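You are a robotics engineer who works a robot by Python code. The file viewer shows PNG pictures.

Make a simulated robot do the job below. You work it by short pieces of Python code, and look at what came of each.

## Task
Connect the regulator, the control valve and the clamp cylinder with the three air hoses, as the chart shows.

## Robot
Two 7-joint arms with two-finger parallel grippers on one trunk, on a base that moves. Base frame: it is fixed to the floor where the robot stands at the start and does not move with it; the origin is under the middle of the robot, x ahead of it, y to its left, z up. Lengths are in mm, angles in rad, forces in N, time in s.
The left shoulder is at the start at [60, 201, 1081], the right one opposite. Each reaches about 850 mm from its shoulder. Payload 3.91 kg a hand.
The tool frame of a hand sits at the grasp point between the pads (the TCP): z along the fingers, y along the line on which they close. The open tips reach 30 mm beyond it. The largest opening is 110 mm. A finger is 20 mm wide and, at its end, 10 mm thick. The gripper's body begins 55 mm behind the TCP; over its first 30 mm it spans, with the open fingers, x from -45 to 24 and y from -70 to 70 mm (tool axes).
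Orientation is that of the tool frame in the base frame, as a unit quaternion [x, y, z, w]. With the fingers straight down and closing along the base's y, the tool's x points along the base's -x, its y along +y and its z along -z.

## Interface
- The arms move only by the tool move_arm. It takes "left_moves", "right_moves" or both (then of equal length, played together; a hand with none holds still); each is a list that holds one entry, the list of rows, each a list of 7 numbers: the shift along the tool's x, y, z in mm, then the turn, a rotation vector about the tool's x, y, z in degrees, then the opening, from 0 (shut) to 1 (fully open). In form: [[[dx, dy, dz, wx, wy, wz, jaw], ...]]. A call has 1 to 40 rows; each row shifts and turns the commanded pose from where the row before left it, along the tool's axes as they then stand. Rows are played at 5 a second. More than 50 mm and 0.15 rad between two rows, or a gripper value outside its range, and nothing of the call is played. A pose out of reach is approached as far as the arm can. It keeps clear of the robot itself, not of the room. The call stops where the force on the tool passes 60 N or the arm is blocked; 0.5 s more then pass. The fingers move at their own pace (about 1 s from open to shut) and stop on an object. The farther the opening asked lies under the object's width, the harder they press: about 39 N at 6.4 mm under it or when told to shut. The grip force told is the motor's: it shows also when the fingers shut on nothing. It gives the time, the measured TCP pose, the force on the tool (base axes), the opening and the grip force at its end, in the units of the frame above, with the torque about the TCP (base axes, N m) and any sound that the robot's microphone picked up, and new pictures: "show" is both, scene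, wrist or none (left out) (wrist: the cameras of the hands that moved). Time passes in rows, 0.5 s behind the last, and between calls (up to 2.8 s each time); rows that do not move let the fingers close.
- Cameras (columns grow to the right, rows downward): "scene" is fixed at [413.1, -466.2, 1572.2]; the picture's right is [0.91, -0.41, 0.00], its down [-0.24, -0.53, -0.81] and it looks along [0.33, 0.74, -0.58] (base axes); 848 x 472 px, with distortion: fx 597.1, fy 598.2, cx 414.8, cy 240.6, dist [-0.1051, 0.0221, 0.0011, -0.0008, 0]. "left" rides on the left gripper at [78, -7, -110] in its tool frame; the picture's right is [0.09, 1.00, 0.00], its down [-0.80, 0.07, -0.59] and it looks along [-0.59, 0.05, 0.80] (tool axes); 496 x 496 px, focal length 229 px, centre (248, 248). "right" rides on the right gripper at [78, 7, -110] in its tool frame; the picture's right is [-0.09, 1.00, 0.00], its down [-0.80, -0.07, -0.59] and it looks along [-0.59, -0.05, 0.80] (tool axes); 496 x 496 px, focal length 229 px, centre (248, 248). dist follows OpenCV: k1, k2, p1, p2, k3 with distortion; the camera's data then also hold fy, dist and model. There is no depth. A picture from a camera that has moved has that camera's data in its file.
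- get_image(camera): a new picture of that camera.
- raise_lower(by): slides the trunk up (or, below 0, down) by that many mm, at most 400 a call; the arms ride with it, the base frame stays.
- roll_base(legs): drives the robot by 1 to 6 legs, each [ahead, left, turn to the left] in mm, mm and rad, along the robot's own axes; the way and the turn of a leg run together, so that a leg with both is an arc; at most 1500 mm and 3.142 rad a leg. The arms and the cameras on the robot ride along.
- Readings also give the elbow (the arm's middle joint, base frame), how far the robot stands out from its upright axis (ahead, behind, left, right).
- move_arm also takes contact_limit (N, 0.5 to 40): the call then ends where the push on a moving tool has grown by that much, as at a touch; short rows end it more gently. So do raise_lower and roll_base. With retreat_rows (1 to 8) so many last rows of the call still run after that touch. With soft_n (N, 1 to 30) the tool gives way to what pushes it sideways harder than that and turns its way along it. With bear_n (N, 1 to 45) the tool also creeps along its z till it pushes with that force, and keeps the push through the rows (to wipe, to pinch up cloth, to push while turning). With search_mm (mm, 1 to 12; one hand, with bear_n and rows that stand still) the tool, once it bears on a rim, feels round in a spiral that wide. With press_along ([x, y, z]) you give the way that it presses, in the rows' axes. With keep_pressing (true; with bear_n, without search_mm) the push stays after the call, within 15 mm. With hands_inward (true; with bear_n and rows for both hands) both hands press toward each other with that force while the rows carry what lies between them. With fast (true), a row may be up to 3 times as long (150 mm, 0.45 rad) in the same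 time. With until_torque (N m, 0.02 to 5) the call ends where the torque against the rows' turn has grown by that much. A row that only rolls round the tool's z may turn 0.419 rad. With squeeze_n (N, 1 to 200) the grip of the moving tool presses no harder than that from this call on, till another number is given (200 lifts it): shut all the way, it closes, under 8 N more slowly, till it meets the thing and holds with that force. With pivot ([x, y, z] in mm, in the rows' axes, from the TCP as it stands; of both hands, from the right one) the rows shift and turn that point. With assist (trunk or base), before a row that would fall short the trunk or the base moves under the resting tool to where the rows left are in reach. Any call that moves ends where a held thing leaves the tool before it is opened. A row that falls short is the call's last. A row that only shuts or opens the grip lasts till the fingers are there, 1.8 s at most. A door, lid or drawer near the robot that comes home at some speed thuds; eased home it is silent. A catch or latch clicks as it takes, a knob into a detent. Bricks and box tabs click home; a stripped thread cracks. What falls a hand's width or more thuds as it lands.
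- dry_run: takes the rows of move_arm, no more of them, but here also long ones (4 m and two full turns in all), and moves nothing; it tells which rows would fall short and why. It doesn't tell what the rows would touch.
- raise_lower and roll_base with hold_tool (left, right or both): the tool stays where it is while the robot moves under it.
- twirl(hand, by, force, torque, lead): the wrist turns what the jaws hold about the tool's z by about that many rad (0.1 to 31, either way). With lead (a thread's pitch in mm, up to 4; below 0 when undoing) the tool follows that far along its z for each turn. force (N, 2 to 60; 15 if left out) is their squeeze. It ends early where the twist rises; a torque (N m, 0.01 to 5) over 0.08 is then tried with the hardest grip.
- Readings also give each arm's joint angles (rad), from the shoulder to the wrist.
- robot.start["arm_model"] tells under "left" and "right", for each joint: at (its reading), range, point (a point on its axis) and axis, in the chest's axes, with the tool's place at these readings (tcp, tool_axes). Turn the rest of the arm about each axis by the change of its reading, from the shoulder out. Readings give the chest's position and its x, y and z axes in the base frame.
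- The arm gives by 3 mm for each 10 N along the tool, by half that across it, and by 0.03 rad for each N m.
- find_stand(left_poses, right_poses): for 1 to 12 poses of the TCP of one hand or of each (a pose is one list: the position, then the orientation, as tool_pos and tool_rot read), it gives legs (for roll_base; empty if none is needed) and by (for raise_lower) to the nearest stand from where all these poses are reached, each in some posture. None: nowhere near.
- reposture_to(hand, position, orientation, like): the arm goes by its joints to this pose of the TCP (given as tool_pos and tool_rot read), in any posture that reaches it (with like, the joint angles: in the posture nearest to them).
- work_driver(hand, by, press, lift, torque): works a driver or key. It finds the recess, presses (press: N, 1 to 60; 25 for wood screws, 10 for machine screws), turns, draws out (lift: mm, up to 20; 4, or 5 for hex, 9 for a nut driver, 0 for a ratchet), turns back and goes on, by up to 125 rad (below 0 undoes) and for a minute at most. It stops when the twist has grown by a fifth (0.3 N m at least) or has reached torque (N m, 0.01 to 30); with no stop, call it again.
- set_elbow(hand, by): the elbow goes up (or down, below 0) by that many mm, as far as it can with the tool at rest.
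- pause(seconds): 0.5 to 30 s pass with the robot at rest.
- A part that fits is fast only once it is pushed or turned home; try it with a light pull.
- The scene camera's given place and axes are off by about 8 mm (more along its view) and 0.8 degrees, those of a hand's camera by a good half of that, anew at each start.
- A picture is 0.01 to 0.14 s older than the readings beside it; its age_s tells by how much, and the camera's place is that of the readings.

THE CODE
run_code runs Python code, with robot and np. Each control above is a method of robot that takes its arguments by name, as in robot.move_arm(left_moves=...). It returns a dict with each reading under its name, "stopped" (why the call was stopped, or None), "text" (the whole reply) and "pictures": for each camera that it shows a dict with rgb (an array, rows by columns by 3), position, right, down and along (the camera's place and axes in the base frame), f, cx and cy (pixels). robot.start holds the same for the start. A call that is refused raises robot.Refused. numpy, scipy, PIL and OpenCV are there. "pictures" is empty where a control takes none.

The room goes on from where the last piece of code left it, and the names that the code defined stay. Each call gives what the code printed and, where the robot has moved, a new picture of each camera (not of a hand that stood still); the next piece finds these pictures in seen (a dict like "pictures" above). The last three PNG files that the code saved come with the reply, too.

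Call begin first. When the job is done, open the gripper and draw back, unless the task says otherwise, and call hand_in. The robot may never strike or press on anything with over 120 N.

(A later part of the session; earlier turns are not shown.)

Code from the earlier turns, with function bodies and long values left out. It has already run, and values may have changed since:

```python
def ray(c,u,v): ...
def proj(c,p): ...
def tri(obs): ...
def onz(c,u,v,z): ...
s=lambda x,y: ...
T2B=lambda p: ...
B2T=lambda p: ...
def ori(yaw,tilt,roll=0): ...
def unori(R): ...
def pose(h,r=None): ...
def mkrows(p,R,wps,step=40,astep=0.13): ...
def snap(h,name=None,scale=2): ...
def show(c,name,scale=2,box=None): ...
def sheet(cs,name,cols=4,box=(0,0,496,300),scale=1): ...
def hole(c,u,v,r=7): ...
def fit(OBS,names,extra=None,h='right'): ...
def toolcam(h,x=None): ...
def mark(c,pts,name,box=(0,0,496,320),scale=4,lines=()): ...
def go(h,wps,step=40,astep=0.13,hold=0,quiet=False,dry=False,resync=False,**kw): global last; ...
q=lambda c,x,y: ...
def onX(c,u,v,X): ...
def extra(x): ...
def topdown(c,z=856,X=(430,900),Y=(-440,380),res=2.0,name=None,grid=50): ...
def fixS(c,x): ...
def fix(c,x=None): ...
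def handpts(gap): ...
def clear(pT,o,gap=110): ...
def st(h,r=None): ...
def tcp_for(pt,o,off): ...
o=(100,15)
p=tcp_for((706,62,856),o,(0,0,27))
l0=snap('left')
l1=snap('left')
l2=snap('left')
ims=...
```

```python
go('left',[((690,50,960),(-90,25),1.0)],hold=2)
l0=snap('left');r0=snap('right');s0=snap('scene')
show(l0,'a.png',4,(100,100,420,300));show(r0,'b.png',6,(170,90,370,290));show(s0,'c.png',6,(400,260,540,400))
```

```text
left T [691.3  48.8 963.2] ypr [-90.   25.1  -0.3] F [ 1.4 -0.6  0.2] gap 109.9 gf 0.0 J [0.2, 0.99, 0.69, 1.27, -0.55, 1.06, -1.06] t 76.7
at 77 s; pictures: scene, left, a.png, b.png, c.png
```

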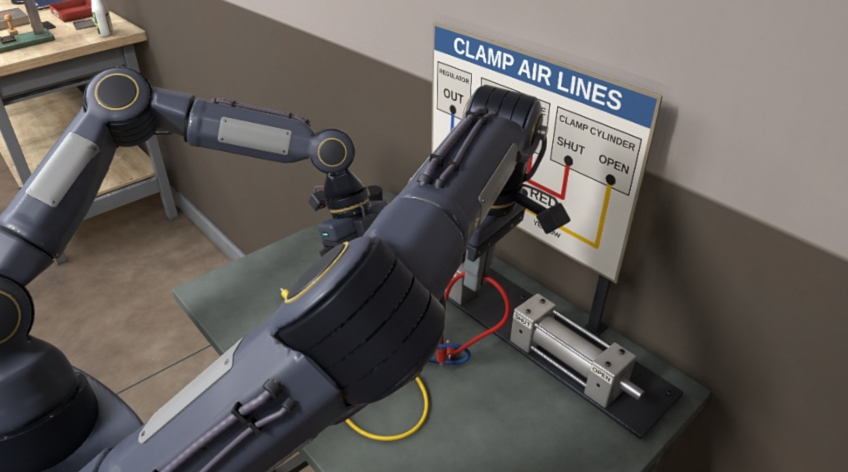

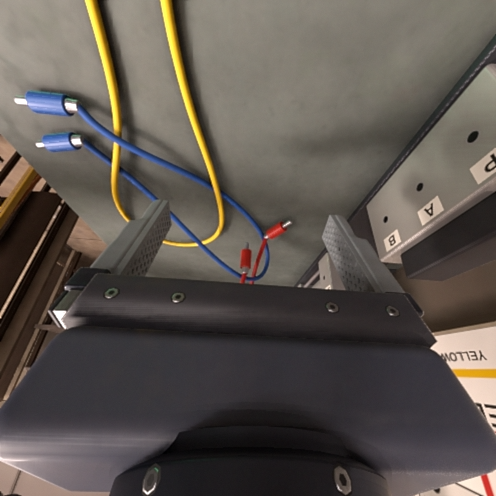

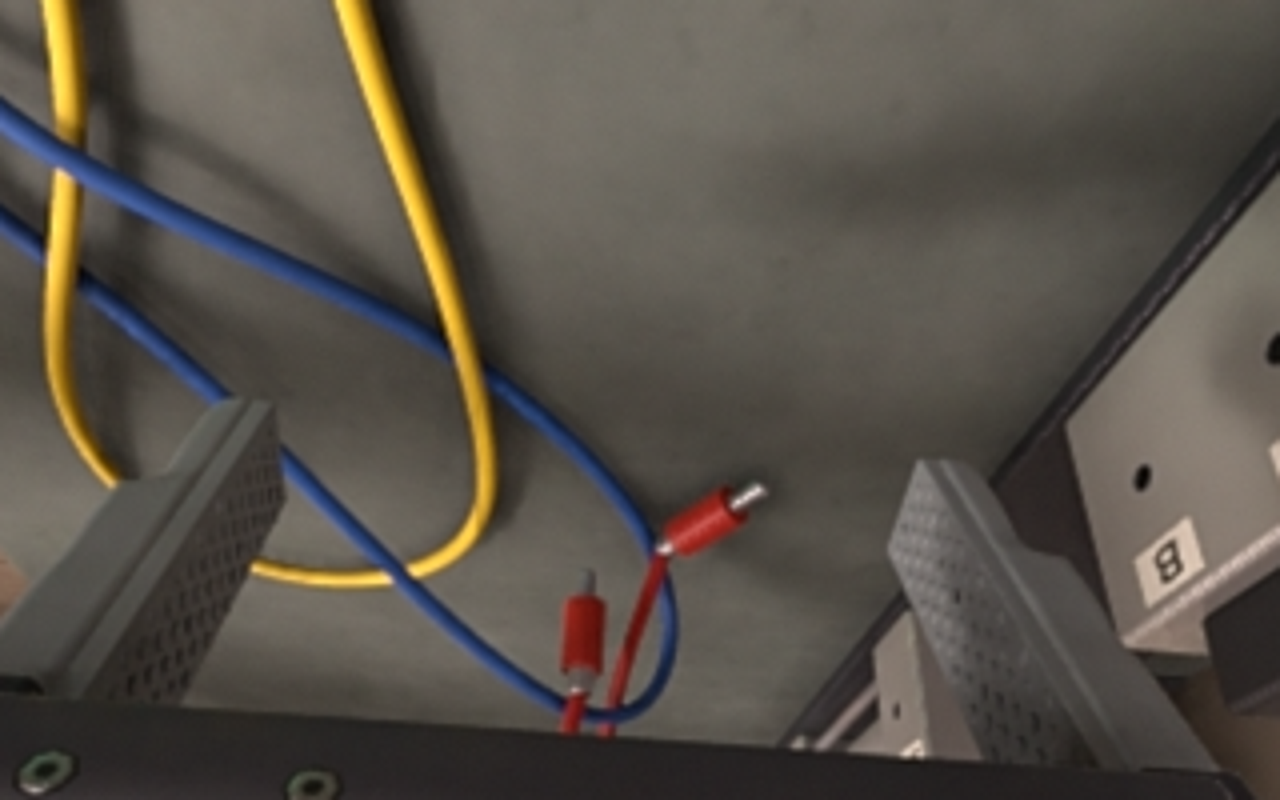

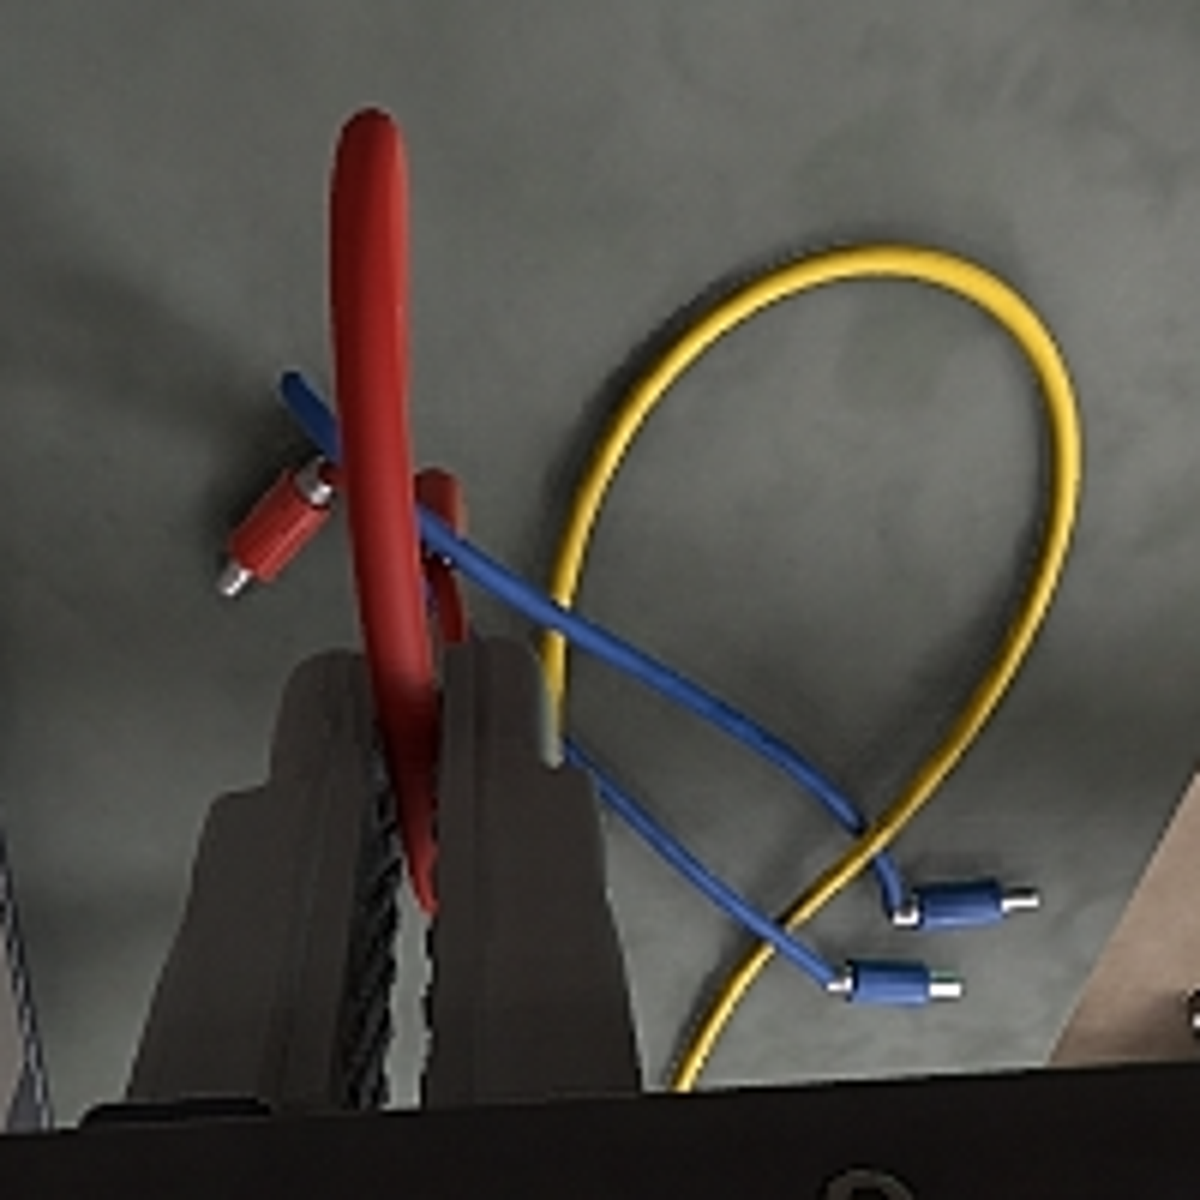

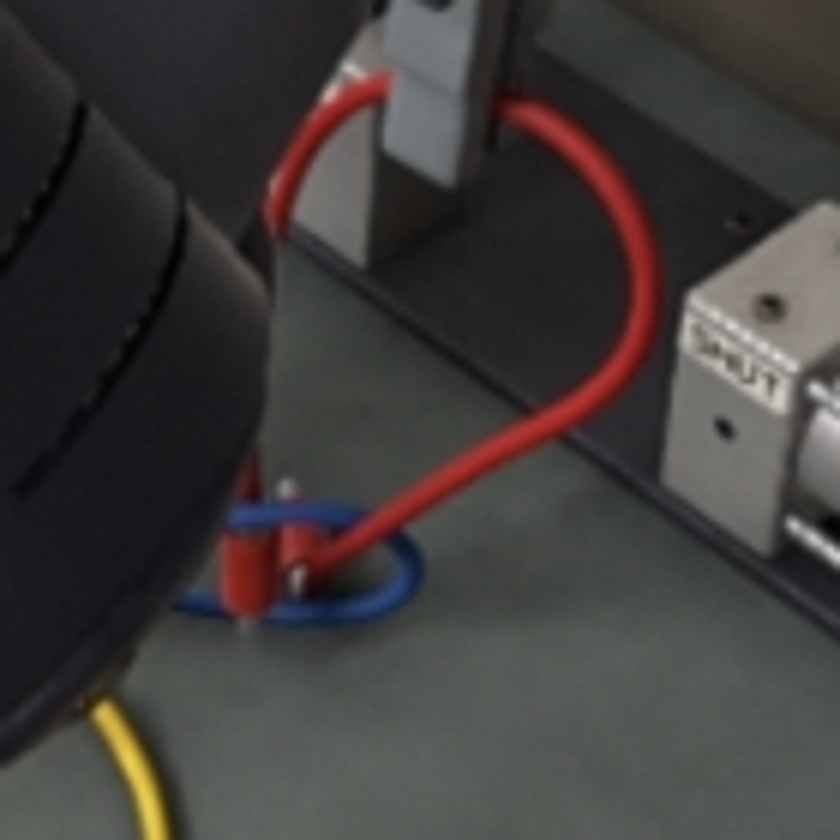

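```python
go('left',[((700,10,960),(-90,35),1.0)],hold=2)
l1=snap('left')
show(l1,'a.png',6,(140,140,340,290))
print(B2T(tri([(fix(l0),100+583/4,100+635/4),(fix(r0),170+440/6,90+505/6),(fix(s0),400+248/6,260+572/6)])[0]))
print(B2T(tri([(fix(l0),100+702/4,100+522/4),(fix(r0),170+278/6,90+527/6),(fix(s0),400+298/6,260+535/6)])[0]))
```

```text
left T [701.5  10.4 964. ] ypr [-90.1  35.1  -0.3] F [-0.3 -0.2  1.3] gap 109.9 gf 0.0 J [0.23, 1.08, 0.79, 1.22, -0.5, 1.0, -1.1] t 77.6
[ 697.1 -115.5  893.2]
[736.7 -91.7 860.1]
at 78 s; pictures: scene, left, a.png
```

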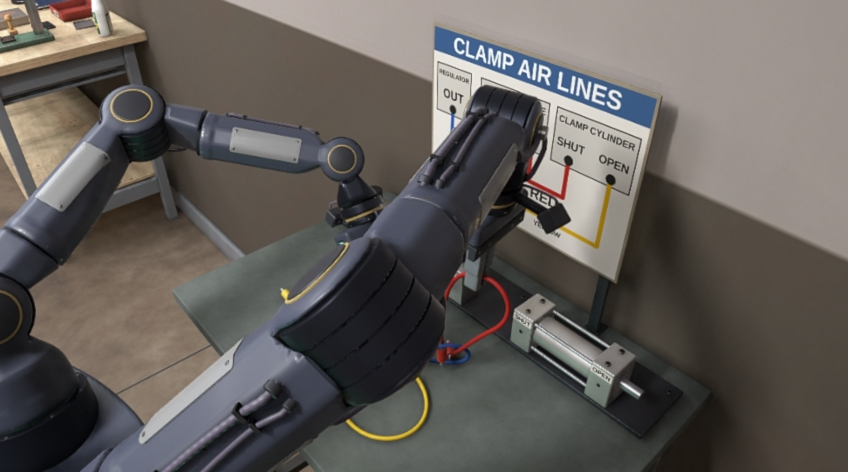

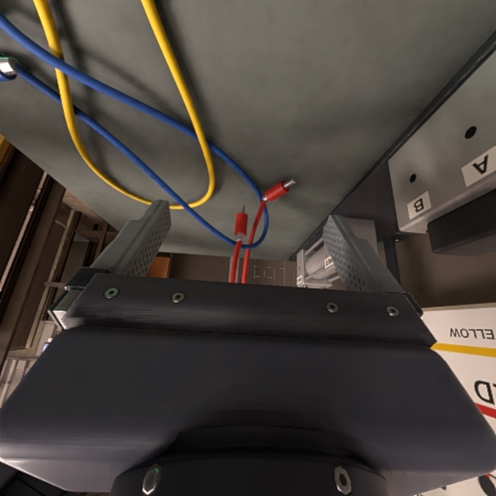

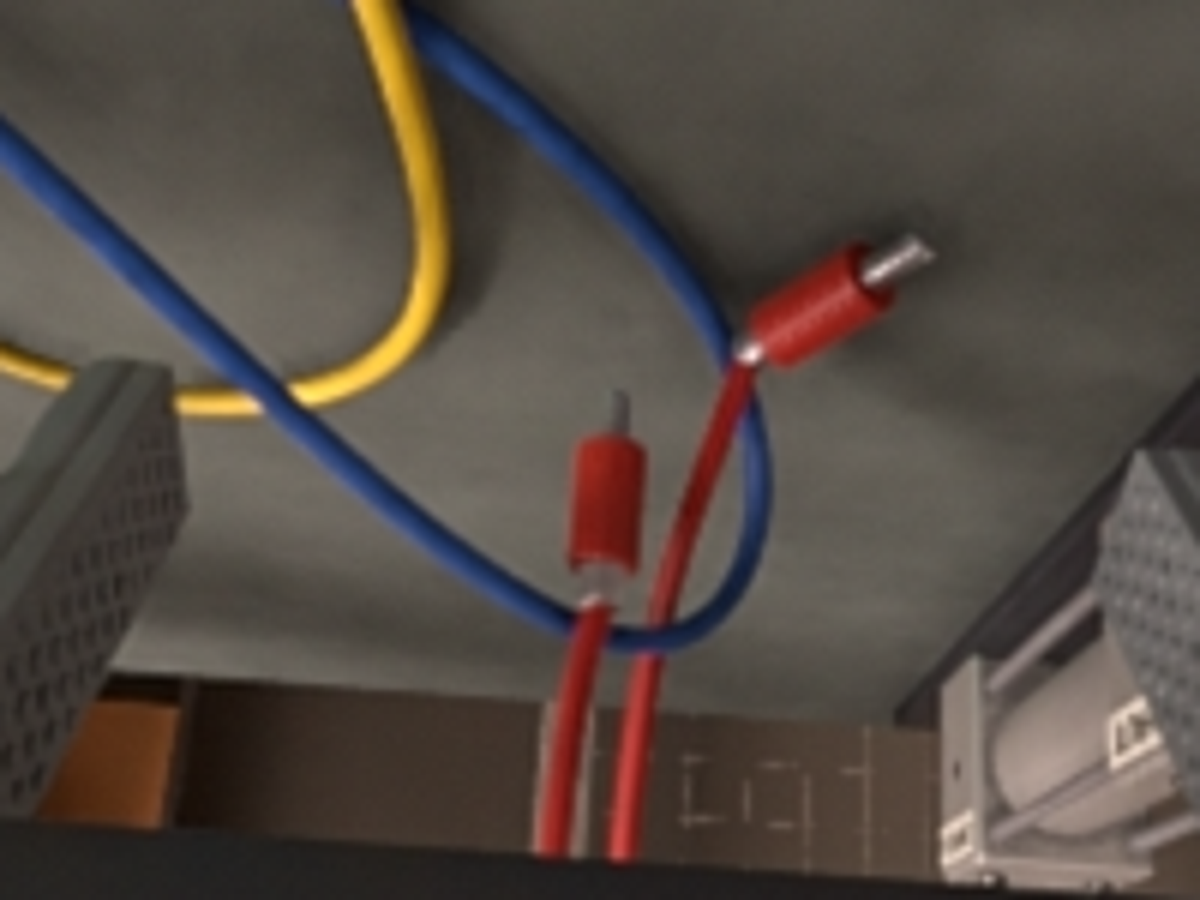

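```python
ims=[]
for d,t in [((-5,-215,240),0),((-5,-210,265),0),((-5,-210,290),0)]:
    go('right',[(p+d,(100,t))],step=6,astep=0.05,hold=2)
    ims+=[snap('left'),snap('right')]
sheet(ims,'a.png',2,scale=2)
```

```text
right T [ 703.1 -159.5 1123.6] ypr [99.6  0.1 -0.2] F [-1.1 -0.2 -0.7] gap 5.1 gf 13.6 J [0.06, 0.79, 0.65, 0.93, -0.77, 1.68, -1.3] t 79.2
right T [ 702.7 -155.4 1148.9] ypr [99.6  0.1 -0.2] F [ 0.3  1.1 -0.9] gap 5.1 gf 13.2 J [0.01, 0.8, 0.65, 0.85, -0.76, 1.75, -1.31] t 82.0
right T [ 702.  -153.6 1174.4] ypr [99.8 -0.1  0.2] F [ 0.3 -0.2 -0.5] gap 5.1 gf 13.3 J [-0.04, 0.81, 0.64, 0.74, -0.78, 1.83, -1.34] t 84.0
at 85 s; pictures: scene, right, a.png
```

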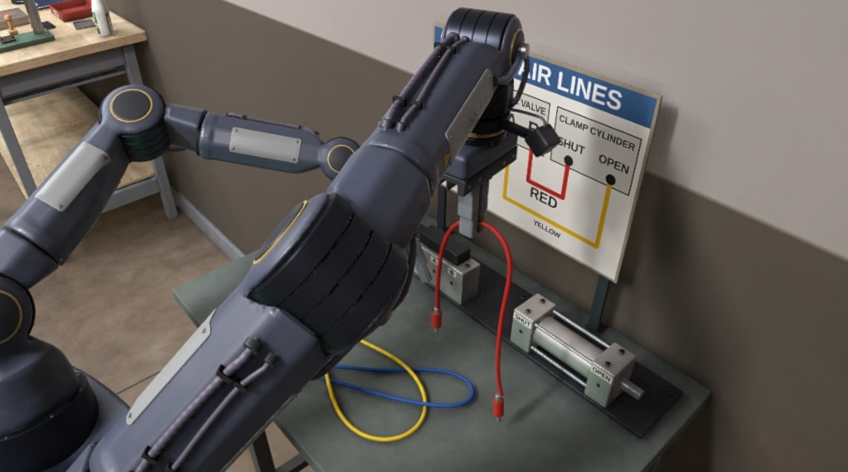

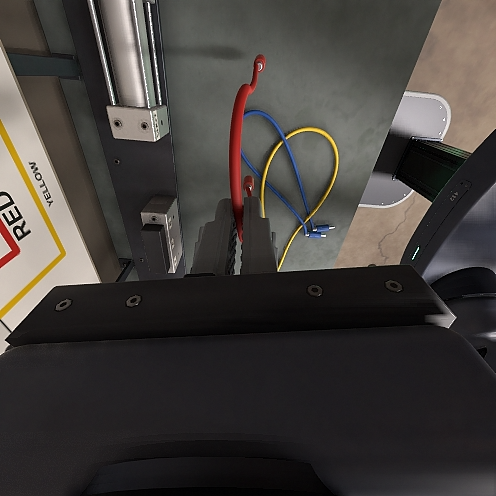

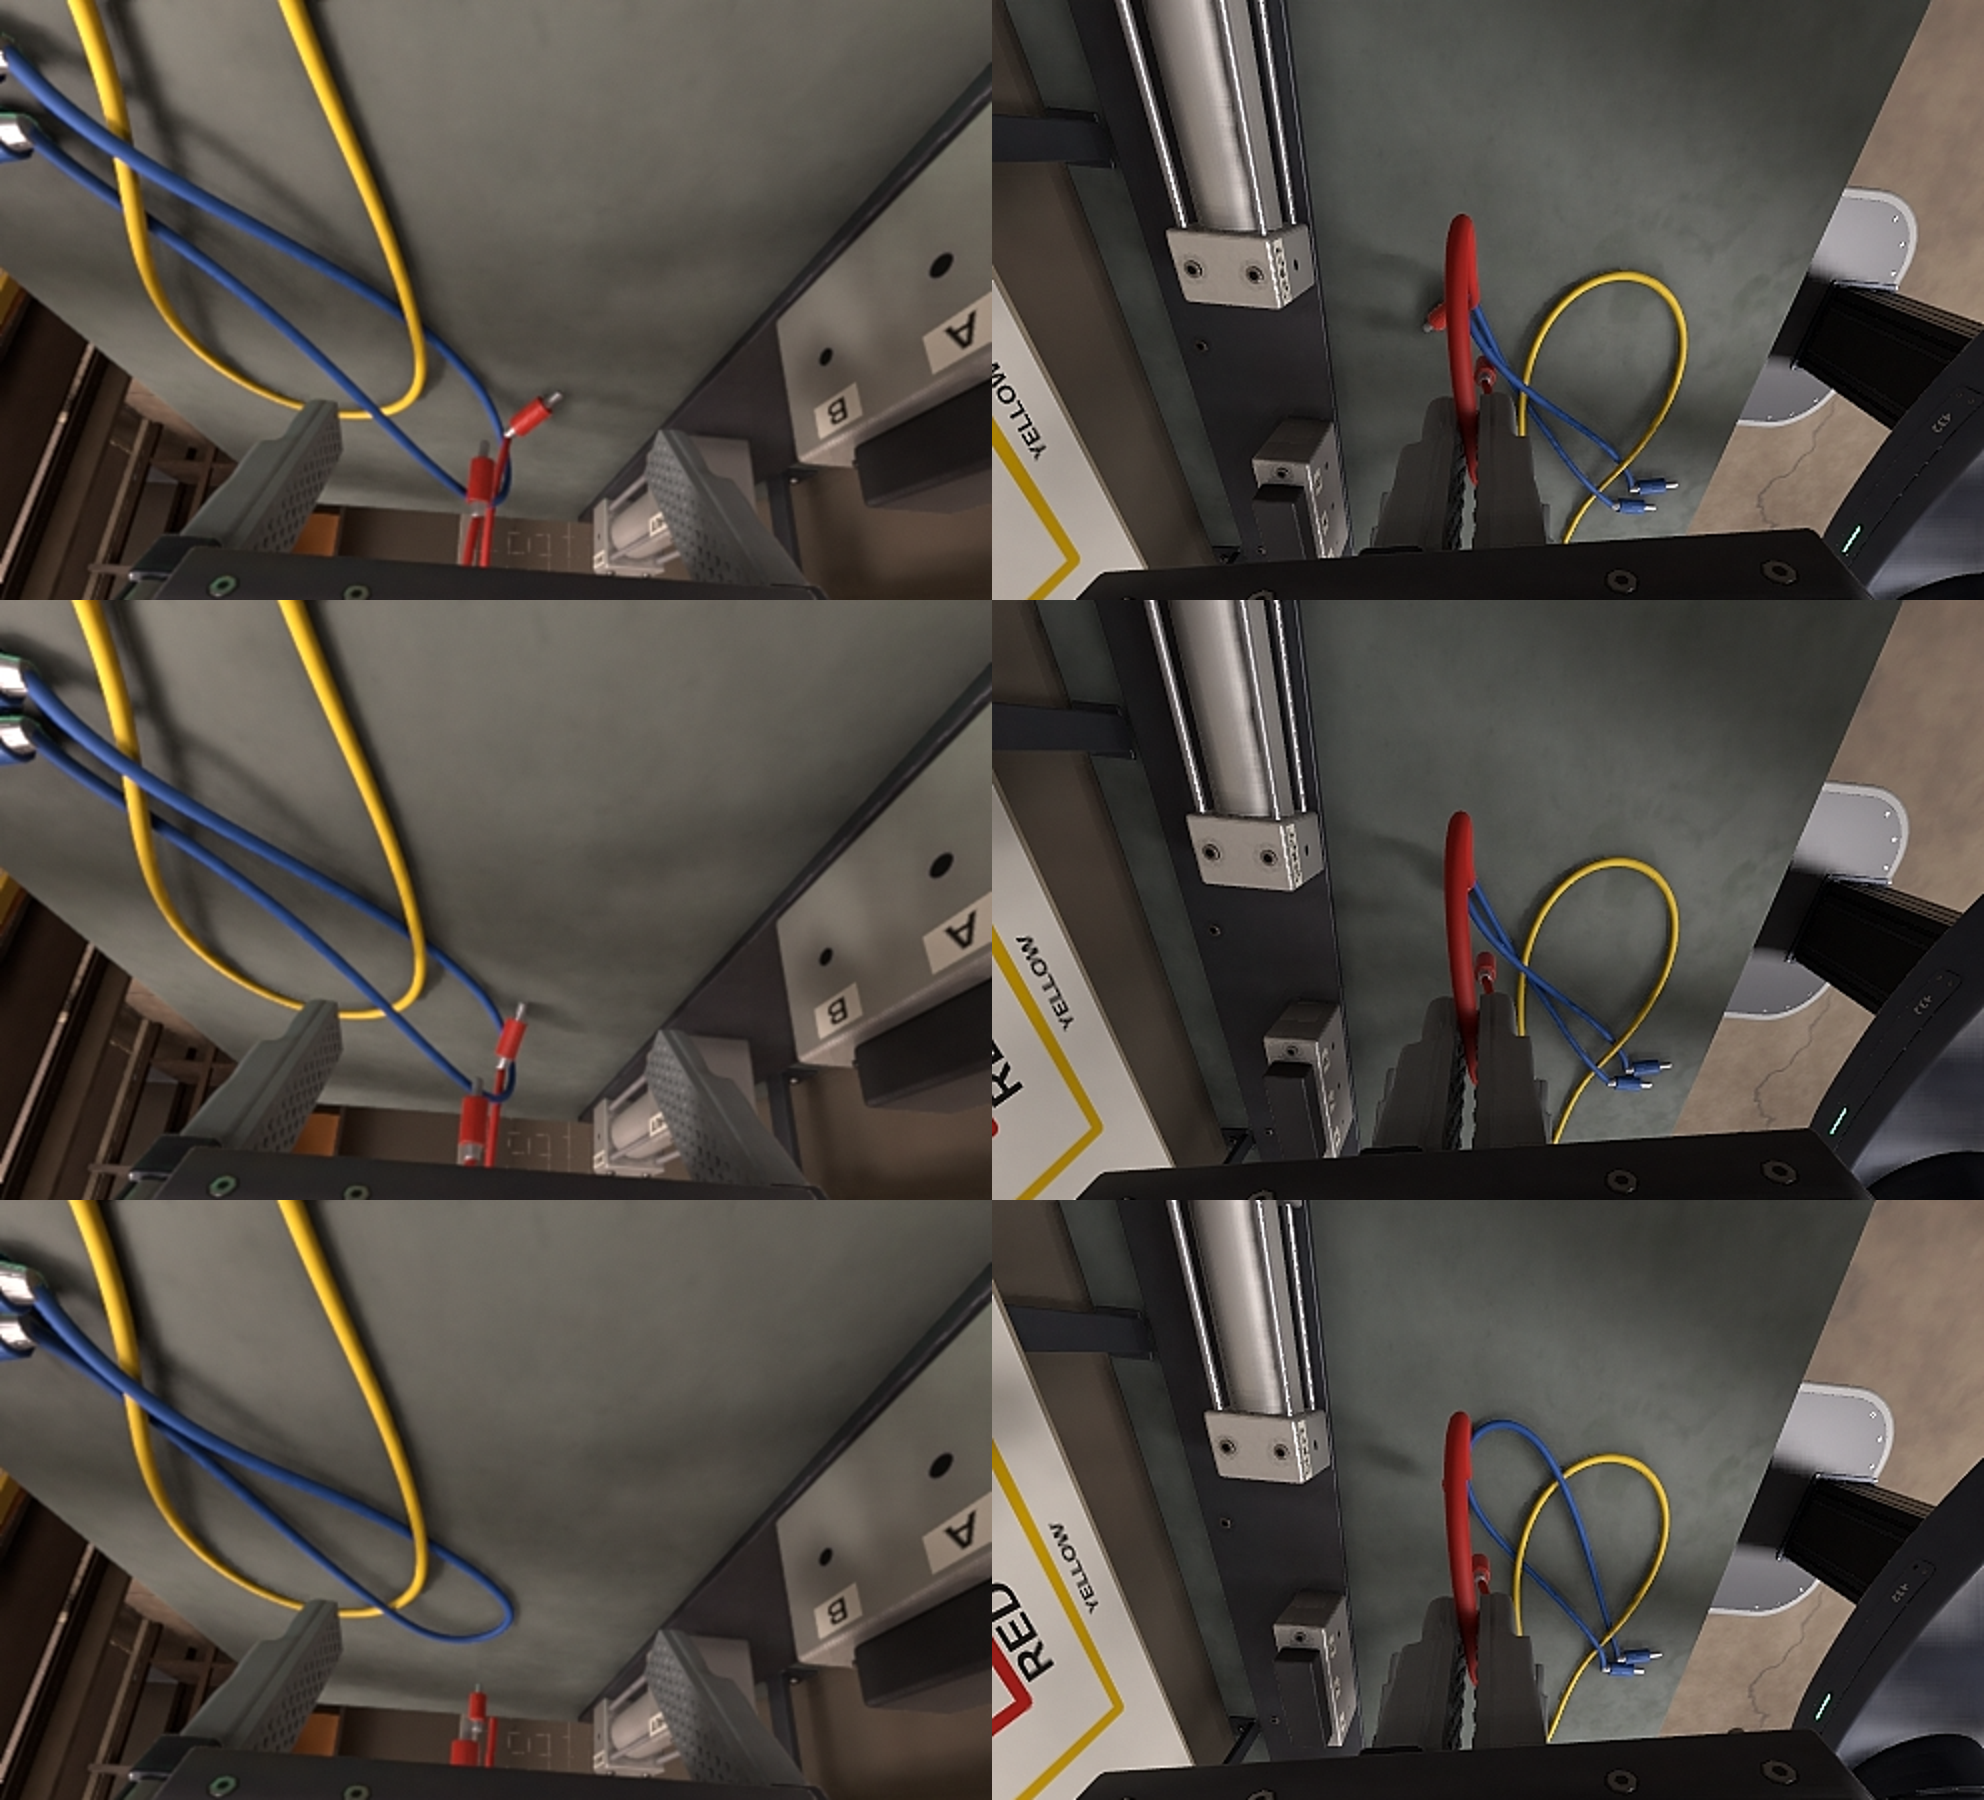

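```python
go('left',[((660,0,1050),(-90,25),1.0)],hold=1)
go('right',[((725,-300,1165),(95,0))],step=12,hold=6)
ims=[snap('left'),snap('right')]
go('right',[((740,-305,1140),(92,0)),((690,-310,1080),(90,0)),((650,-315,1020),(90,0))],step=10,hold=2)
ims+=[snap('left'),snap('right')]
sheet(ims,'a.png',2,scale=2)
```

```text
left T [ 663.1    0.6 1051.4] ypr [-89.7  25.2  -0.2] F [-0.   0.3  0.1] gap 109.9 gf 0.0 J [0.08, 0.87, 0.75, 1.27, -0.51, 1.17, -0.91] t 89.9
right T [ 724.9 -300.5 1165.2] ypr [95.  -0.1  0.1] F [-0.1  0.7 -0.6] gap 5.1 gf 13.3 J [0.16, 0.83, 0.62, 0.53, -0.83, 1.88, -1.61] t 94.0
right T [ 649.3 -314.8 1019.6] ypr [90.2 -0.  -0.2] F [-0.4  0.2 -0.2] gap 5.1 gf 13.0 J [0.52, 0.64, 0.65, 1.36, -0.74, 1.34, -1.33] t 99.4
at 100 s; pictures: scene, right, left, a.png
```

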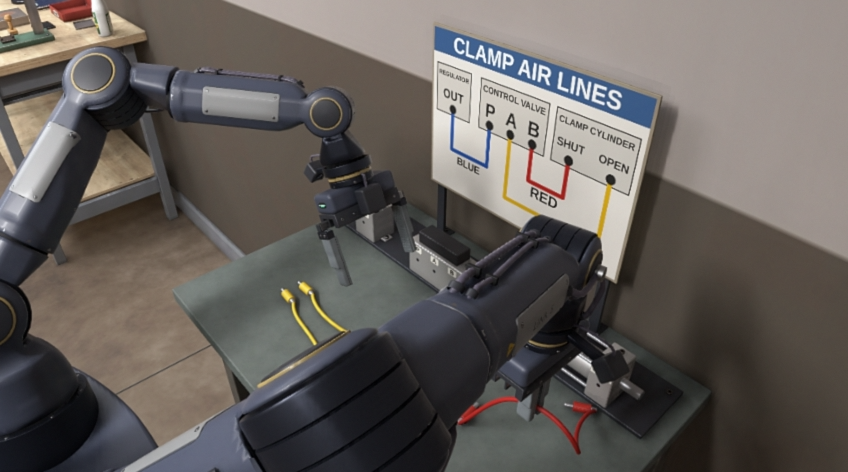

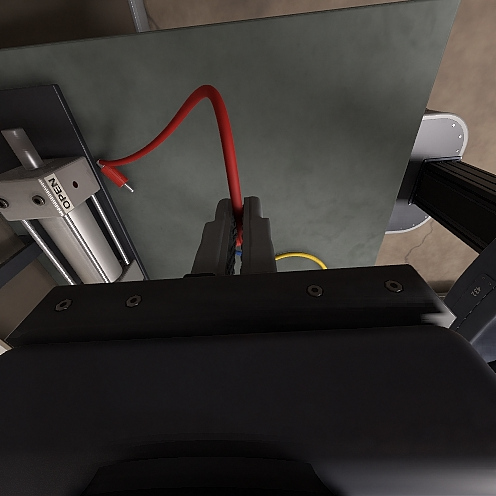

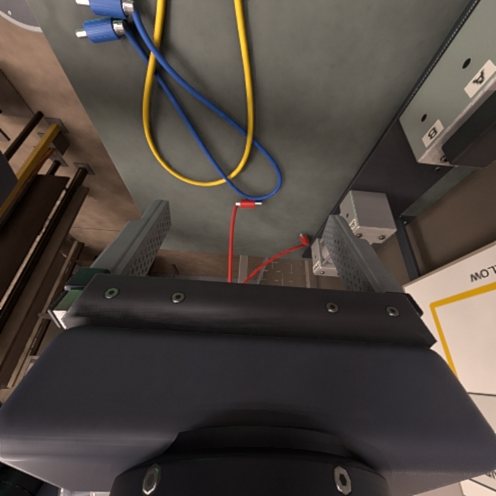

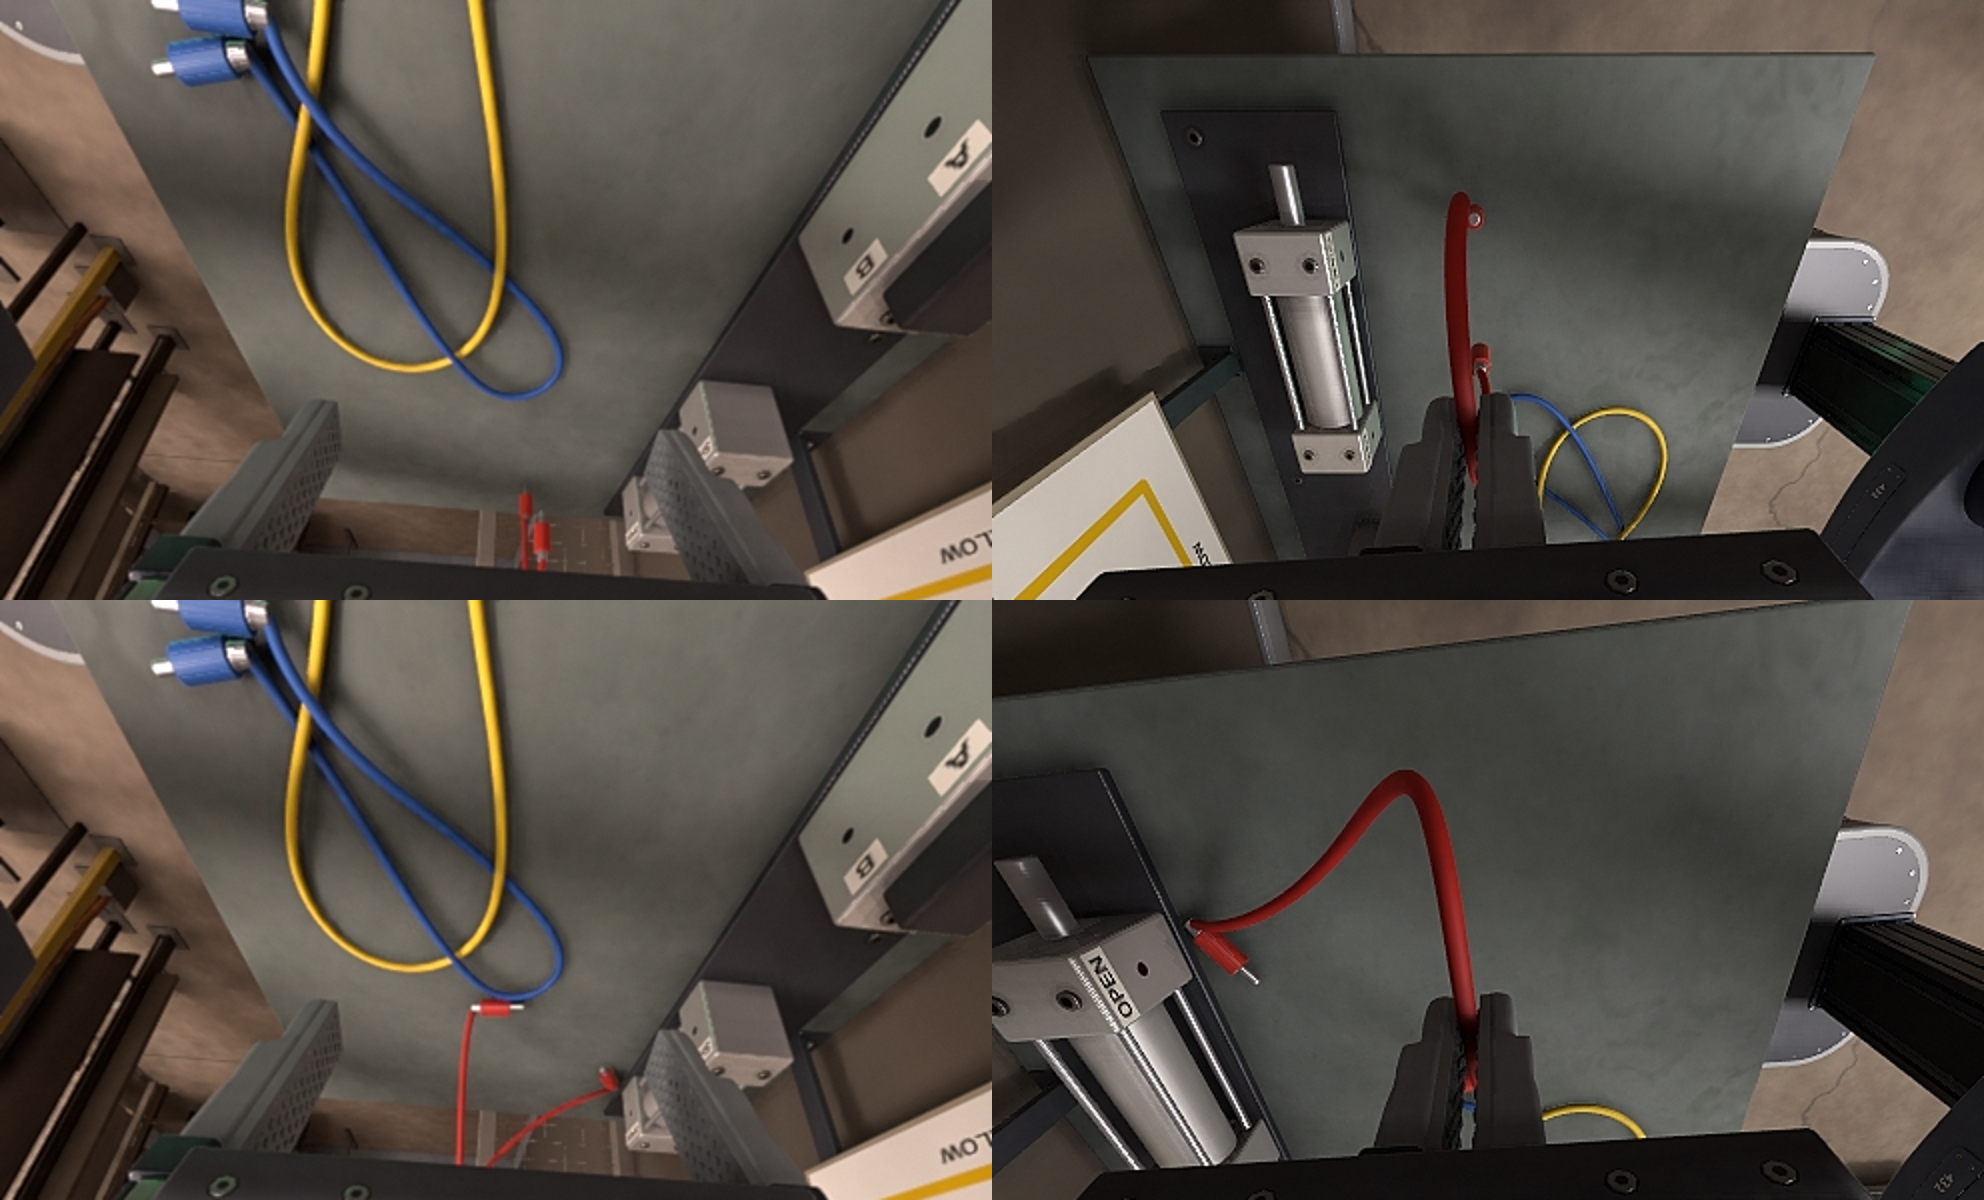

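```python
go('right',[((590,-305,1010),(85,0)),((550,-295,960),(80,0))],step=10,astep=0.05,hold=1)
ims=[snap('left'),snap('right')]
go('right',[((530,-290,900),(75,0))],step=8,astep=0.05,hold=2)
ims+=[snap('left'),snap('right')]
sheet(ims,'a.png',2,scale=2)
```

```text
right T [ 549.1 -294.1  958.5] ypr [80.   0.   0.2] F [-0.4  0.5 -0.3] gap 5.1 gf 13.9 J [0.64, 0.47, 0.62, 1.85, -0.74, 1.02, -1.03] t 102.8
right T [ 528.8 -290.2  899.6] ypr [75.2 -0.2 -0.1] F [ 0.3 -0.5  0. ] gap 5.1 gf 13.3 J [0.61, 0.55, 0.51, 1.96, -0.87, 0.84, -0.83] t 104.9
at 105 s; pictures: scene, right, a.png
```

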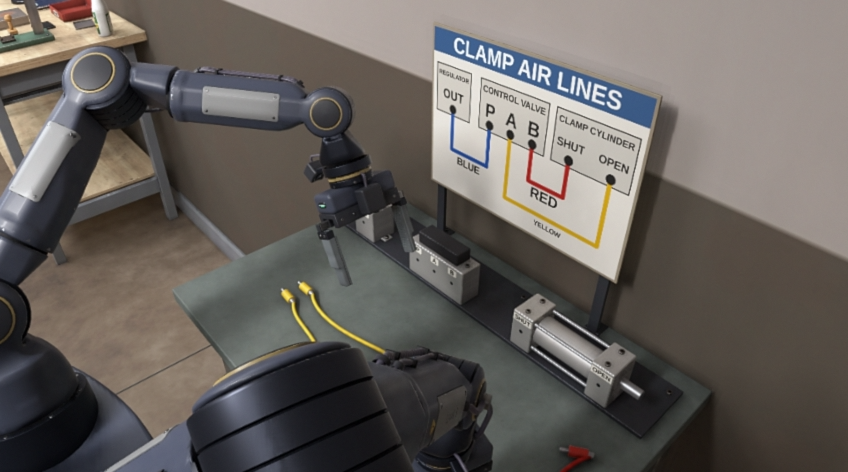

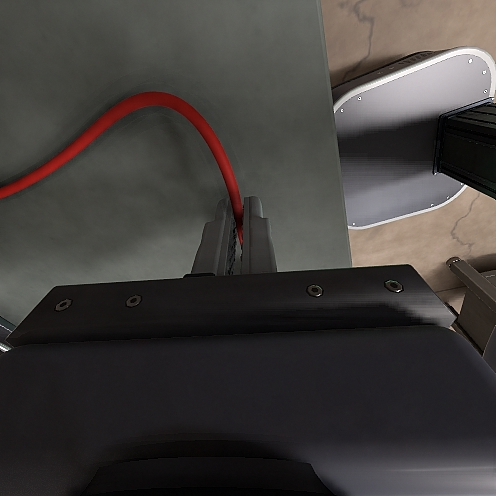

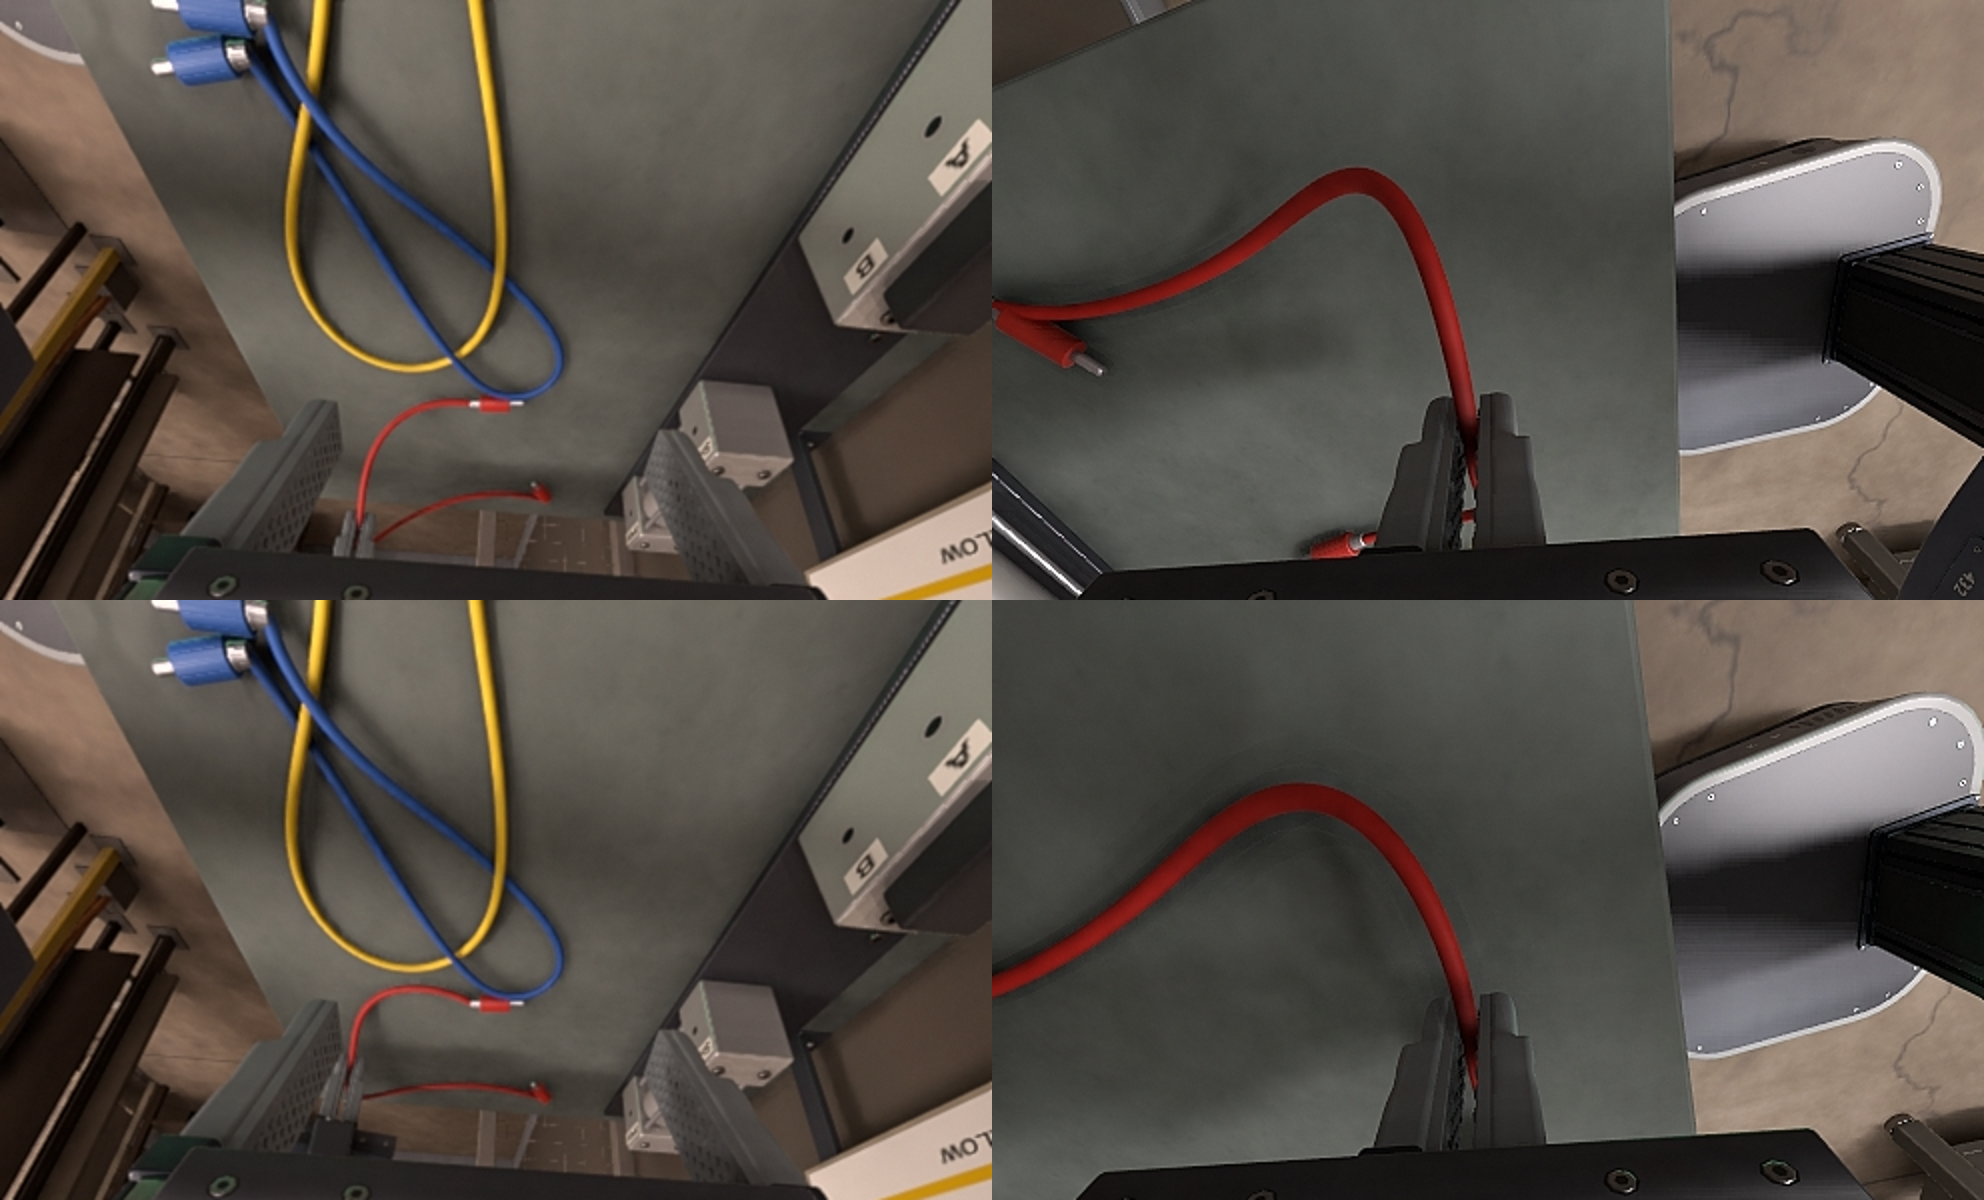

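```python
go('right',[((530,-290,884),(75,0))],step=5,hold=1)
go('right',[((530,-290,884),(75,0),0.3)],hold=4)
go('left',[((600,200,1080),(-60,15),1.0)])
go('right',[((530,-290,960),(75,0),0.3),((680,-200,1060),(0,-5),1.0)],hold=3)
c=snap('right');topdown(c,name='a.png')
```

```text
right T [ 528.1 -289.5  884. ] ypr [75.2 -0.2  0. ] F [-0.4  1.   0.3] gap 5.1 gf 13.7 J [0.61, 0.58, 0.48, 1.97, -0.91, 0.8, -0.8] t 106.1
right T [ 528.2 -289.2  884.3] ypr [75.2 -0.2  0. ] F [-0.7  0.3 -0.6] gap 33.1 gf 0.0 J [0.61, 0.58, 0.48, 1.97, -0.91, 0.8, -0.8] t 107.7
left T [ 600.5  198.5 1082. ] ypr [-60.2  15.1   0.1] F [ 0.9 -0.2  0.1] gap 109.9 gf 0.1 J [0.42, 0.38, 0.66, 1.62, -0.42, 1.14, -0.72] t 109.4
right T [ 678.5 -198.3 1060.9] ypr [-0.  -4.9 -0.1] F [ 0.6  0.2 -0.6] gap 109.9 gf 0.0 J [0.07, 0.73, 0.37, 1.12, -0.57, 1.52, 0.34] t 112.7
at 113 s; pictures: scene, right, left, a.png
```

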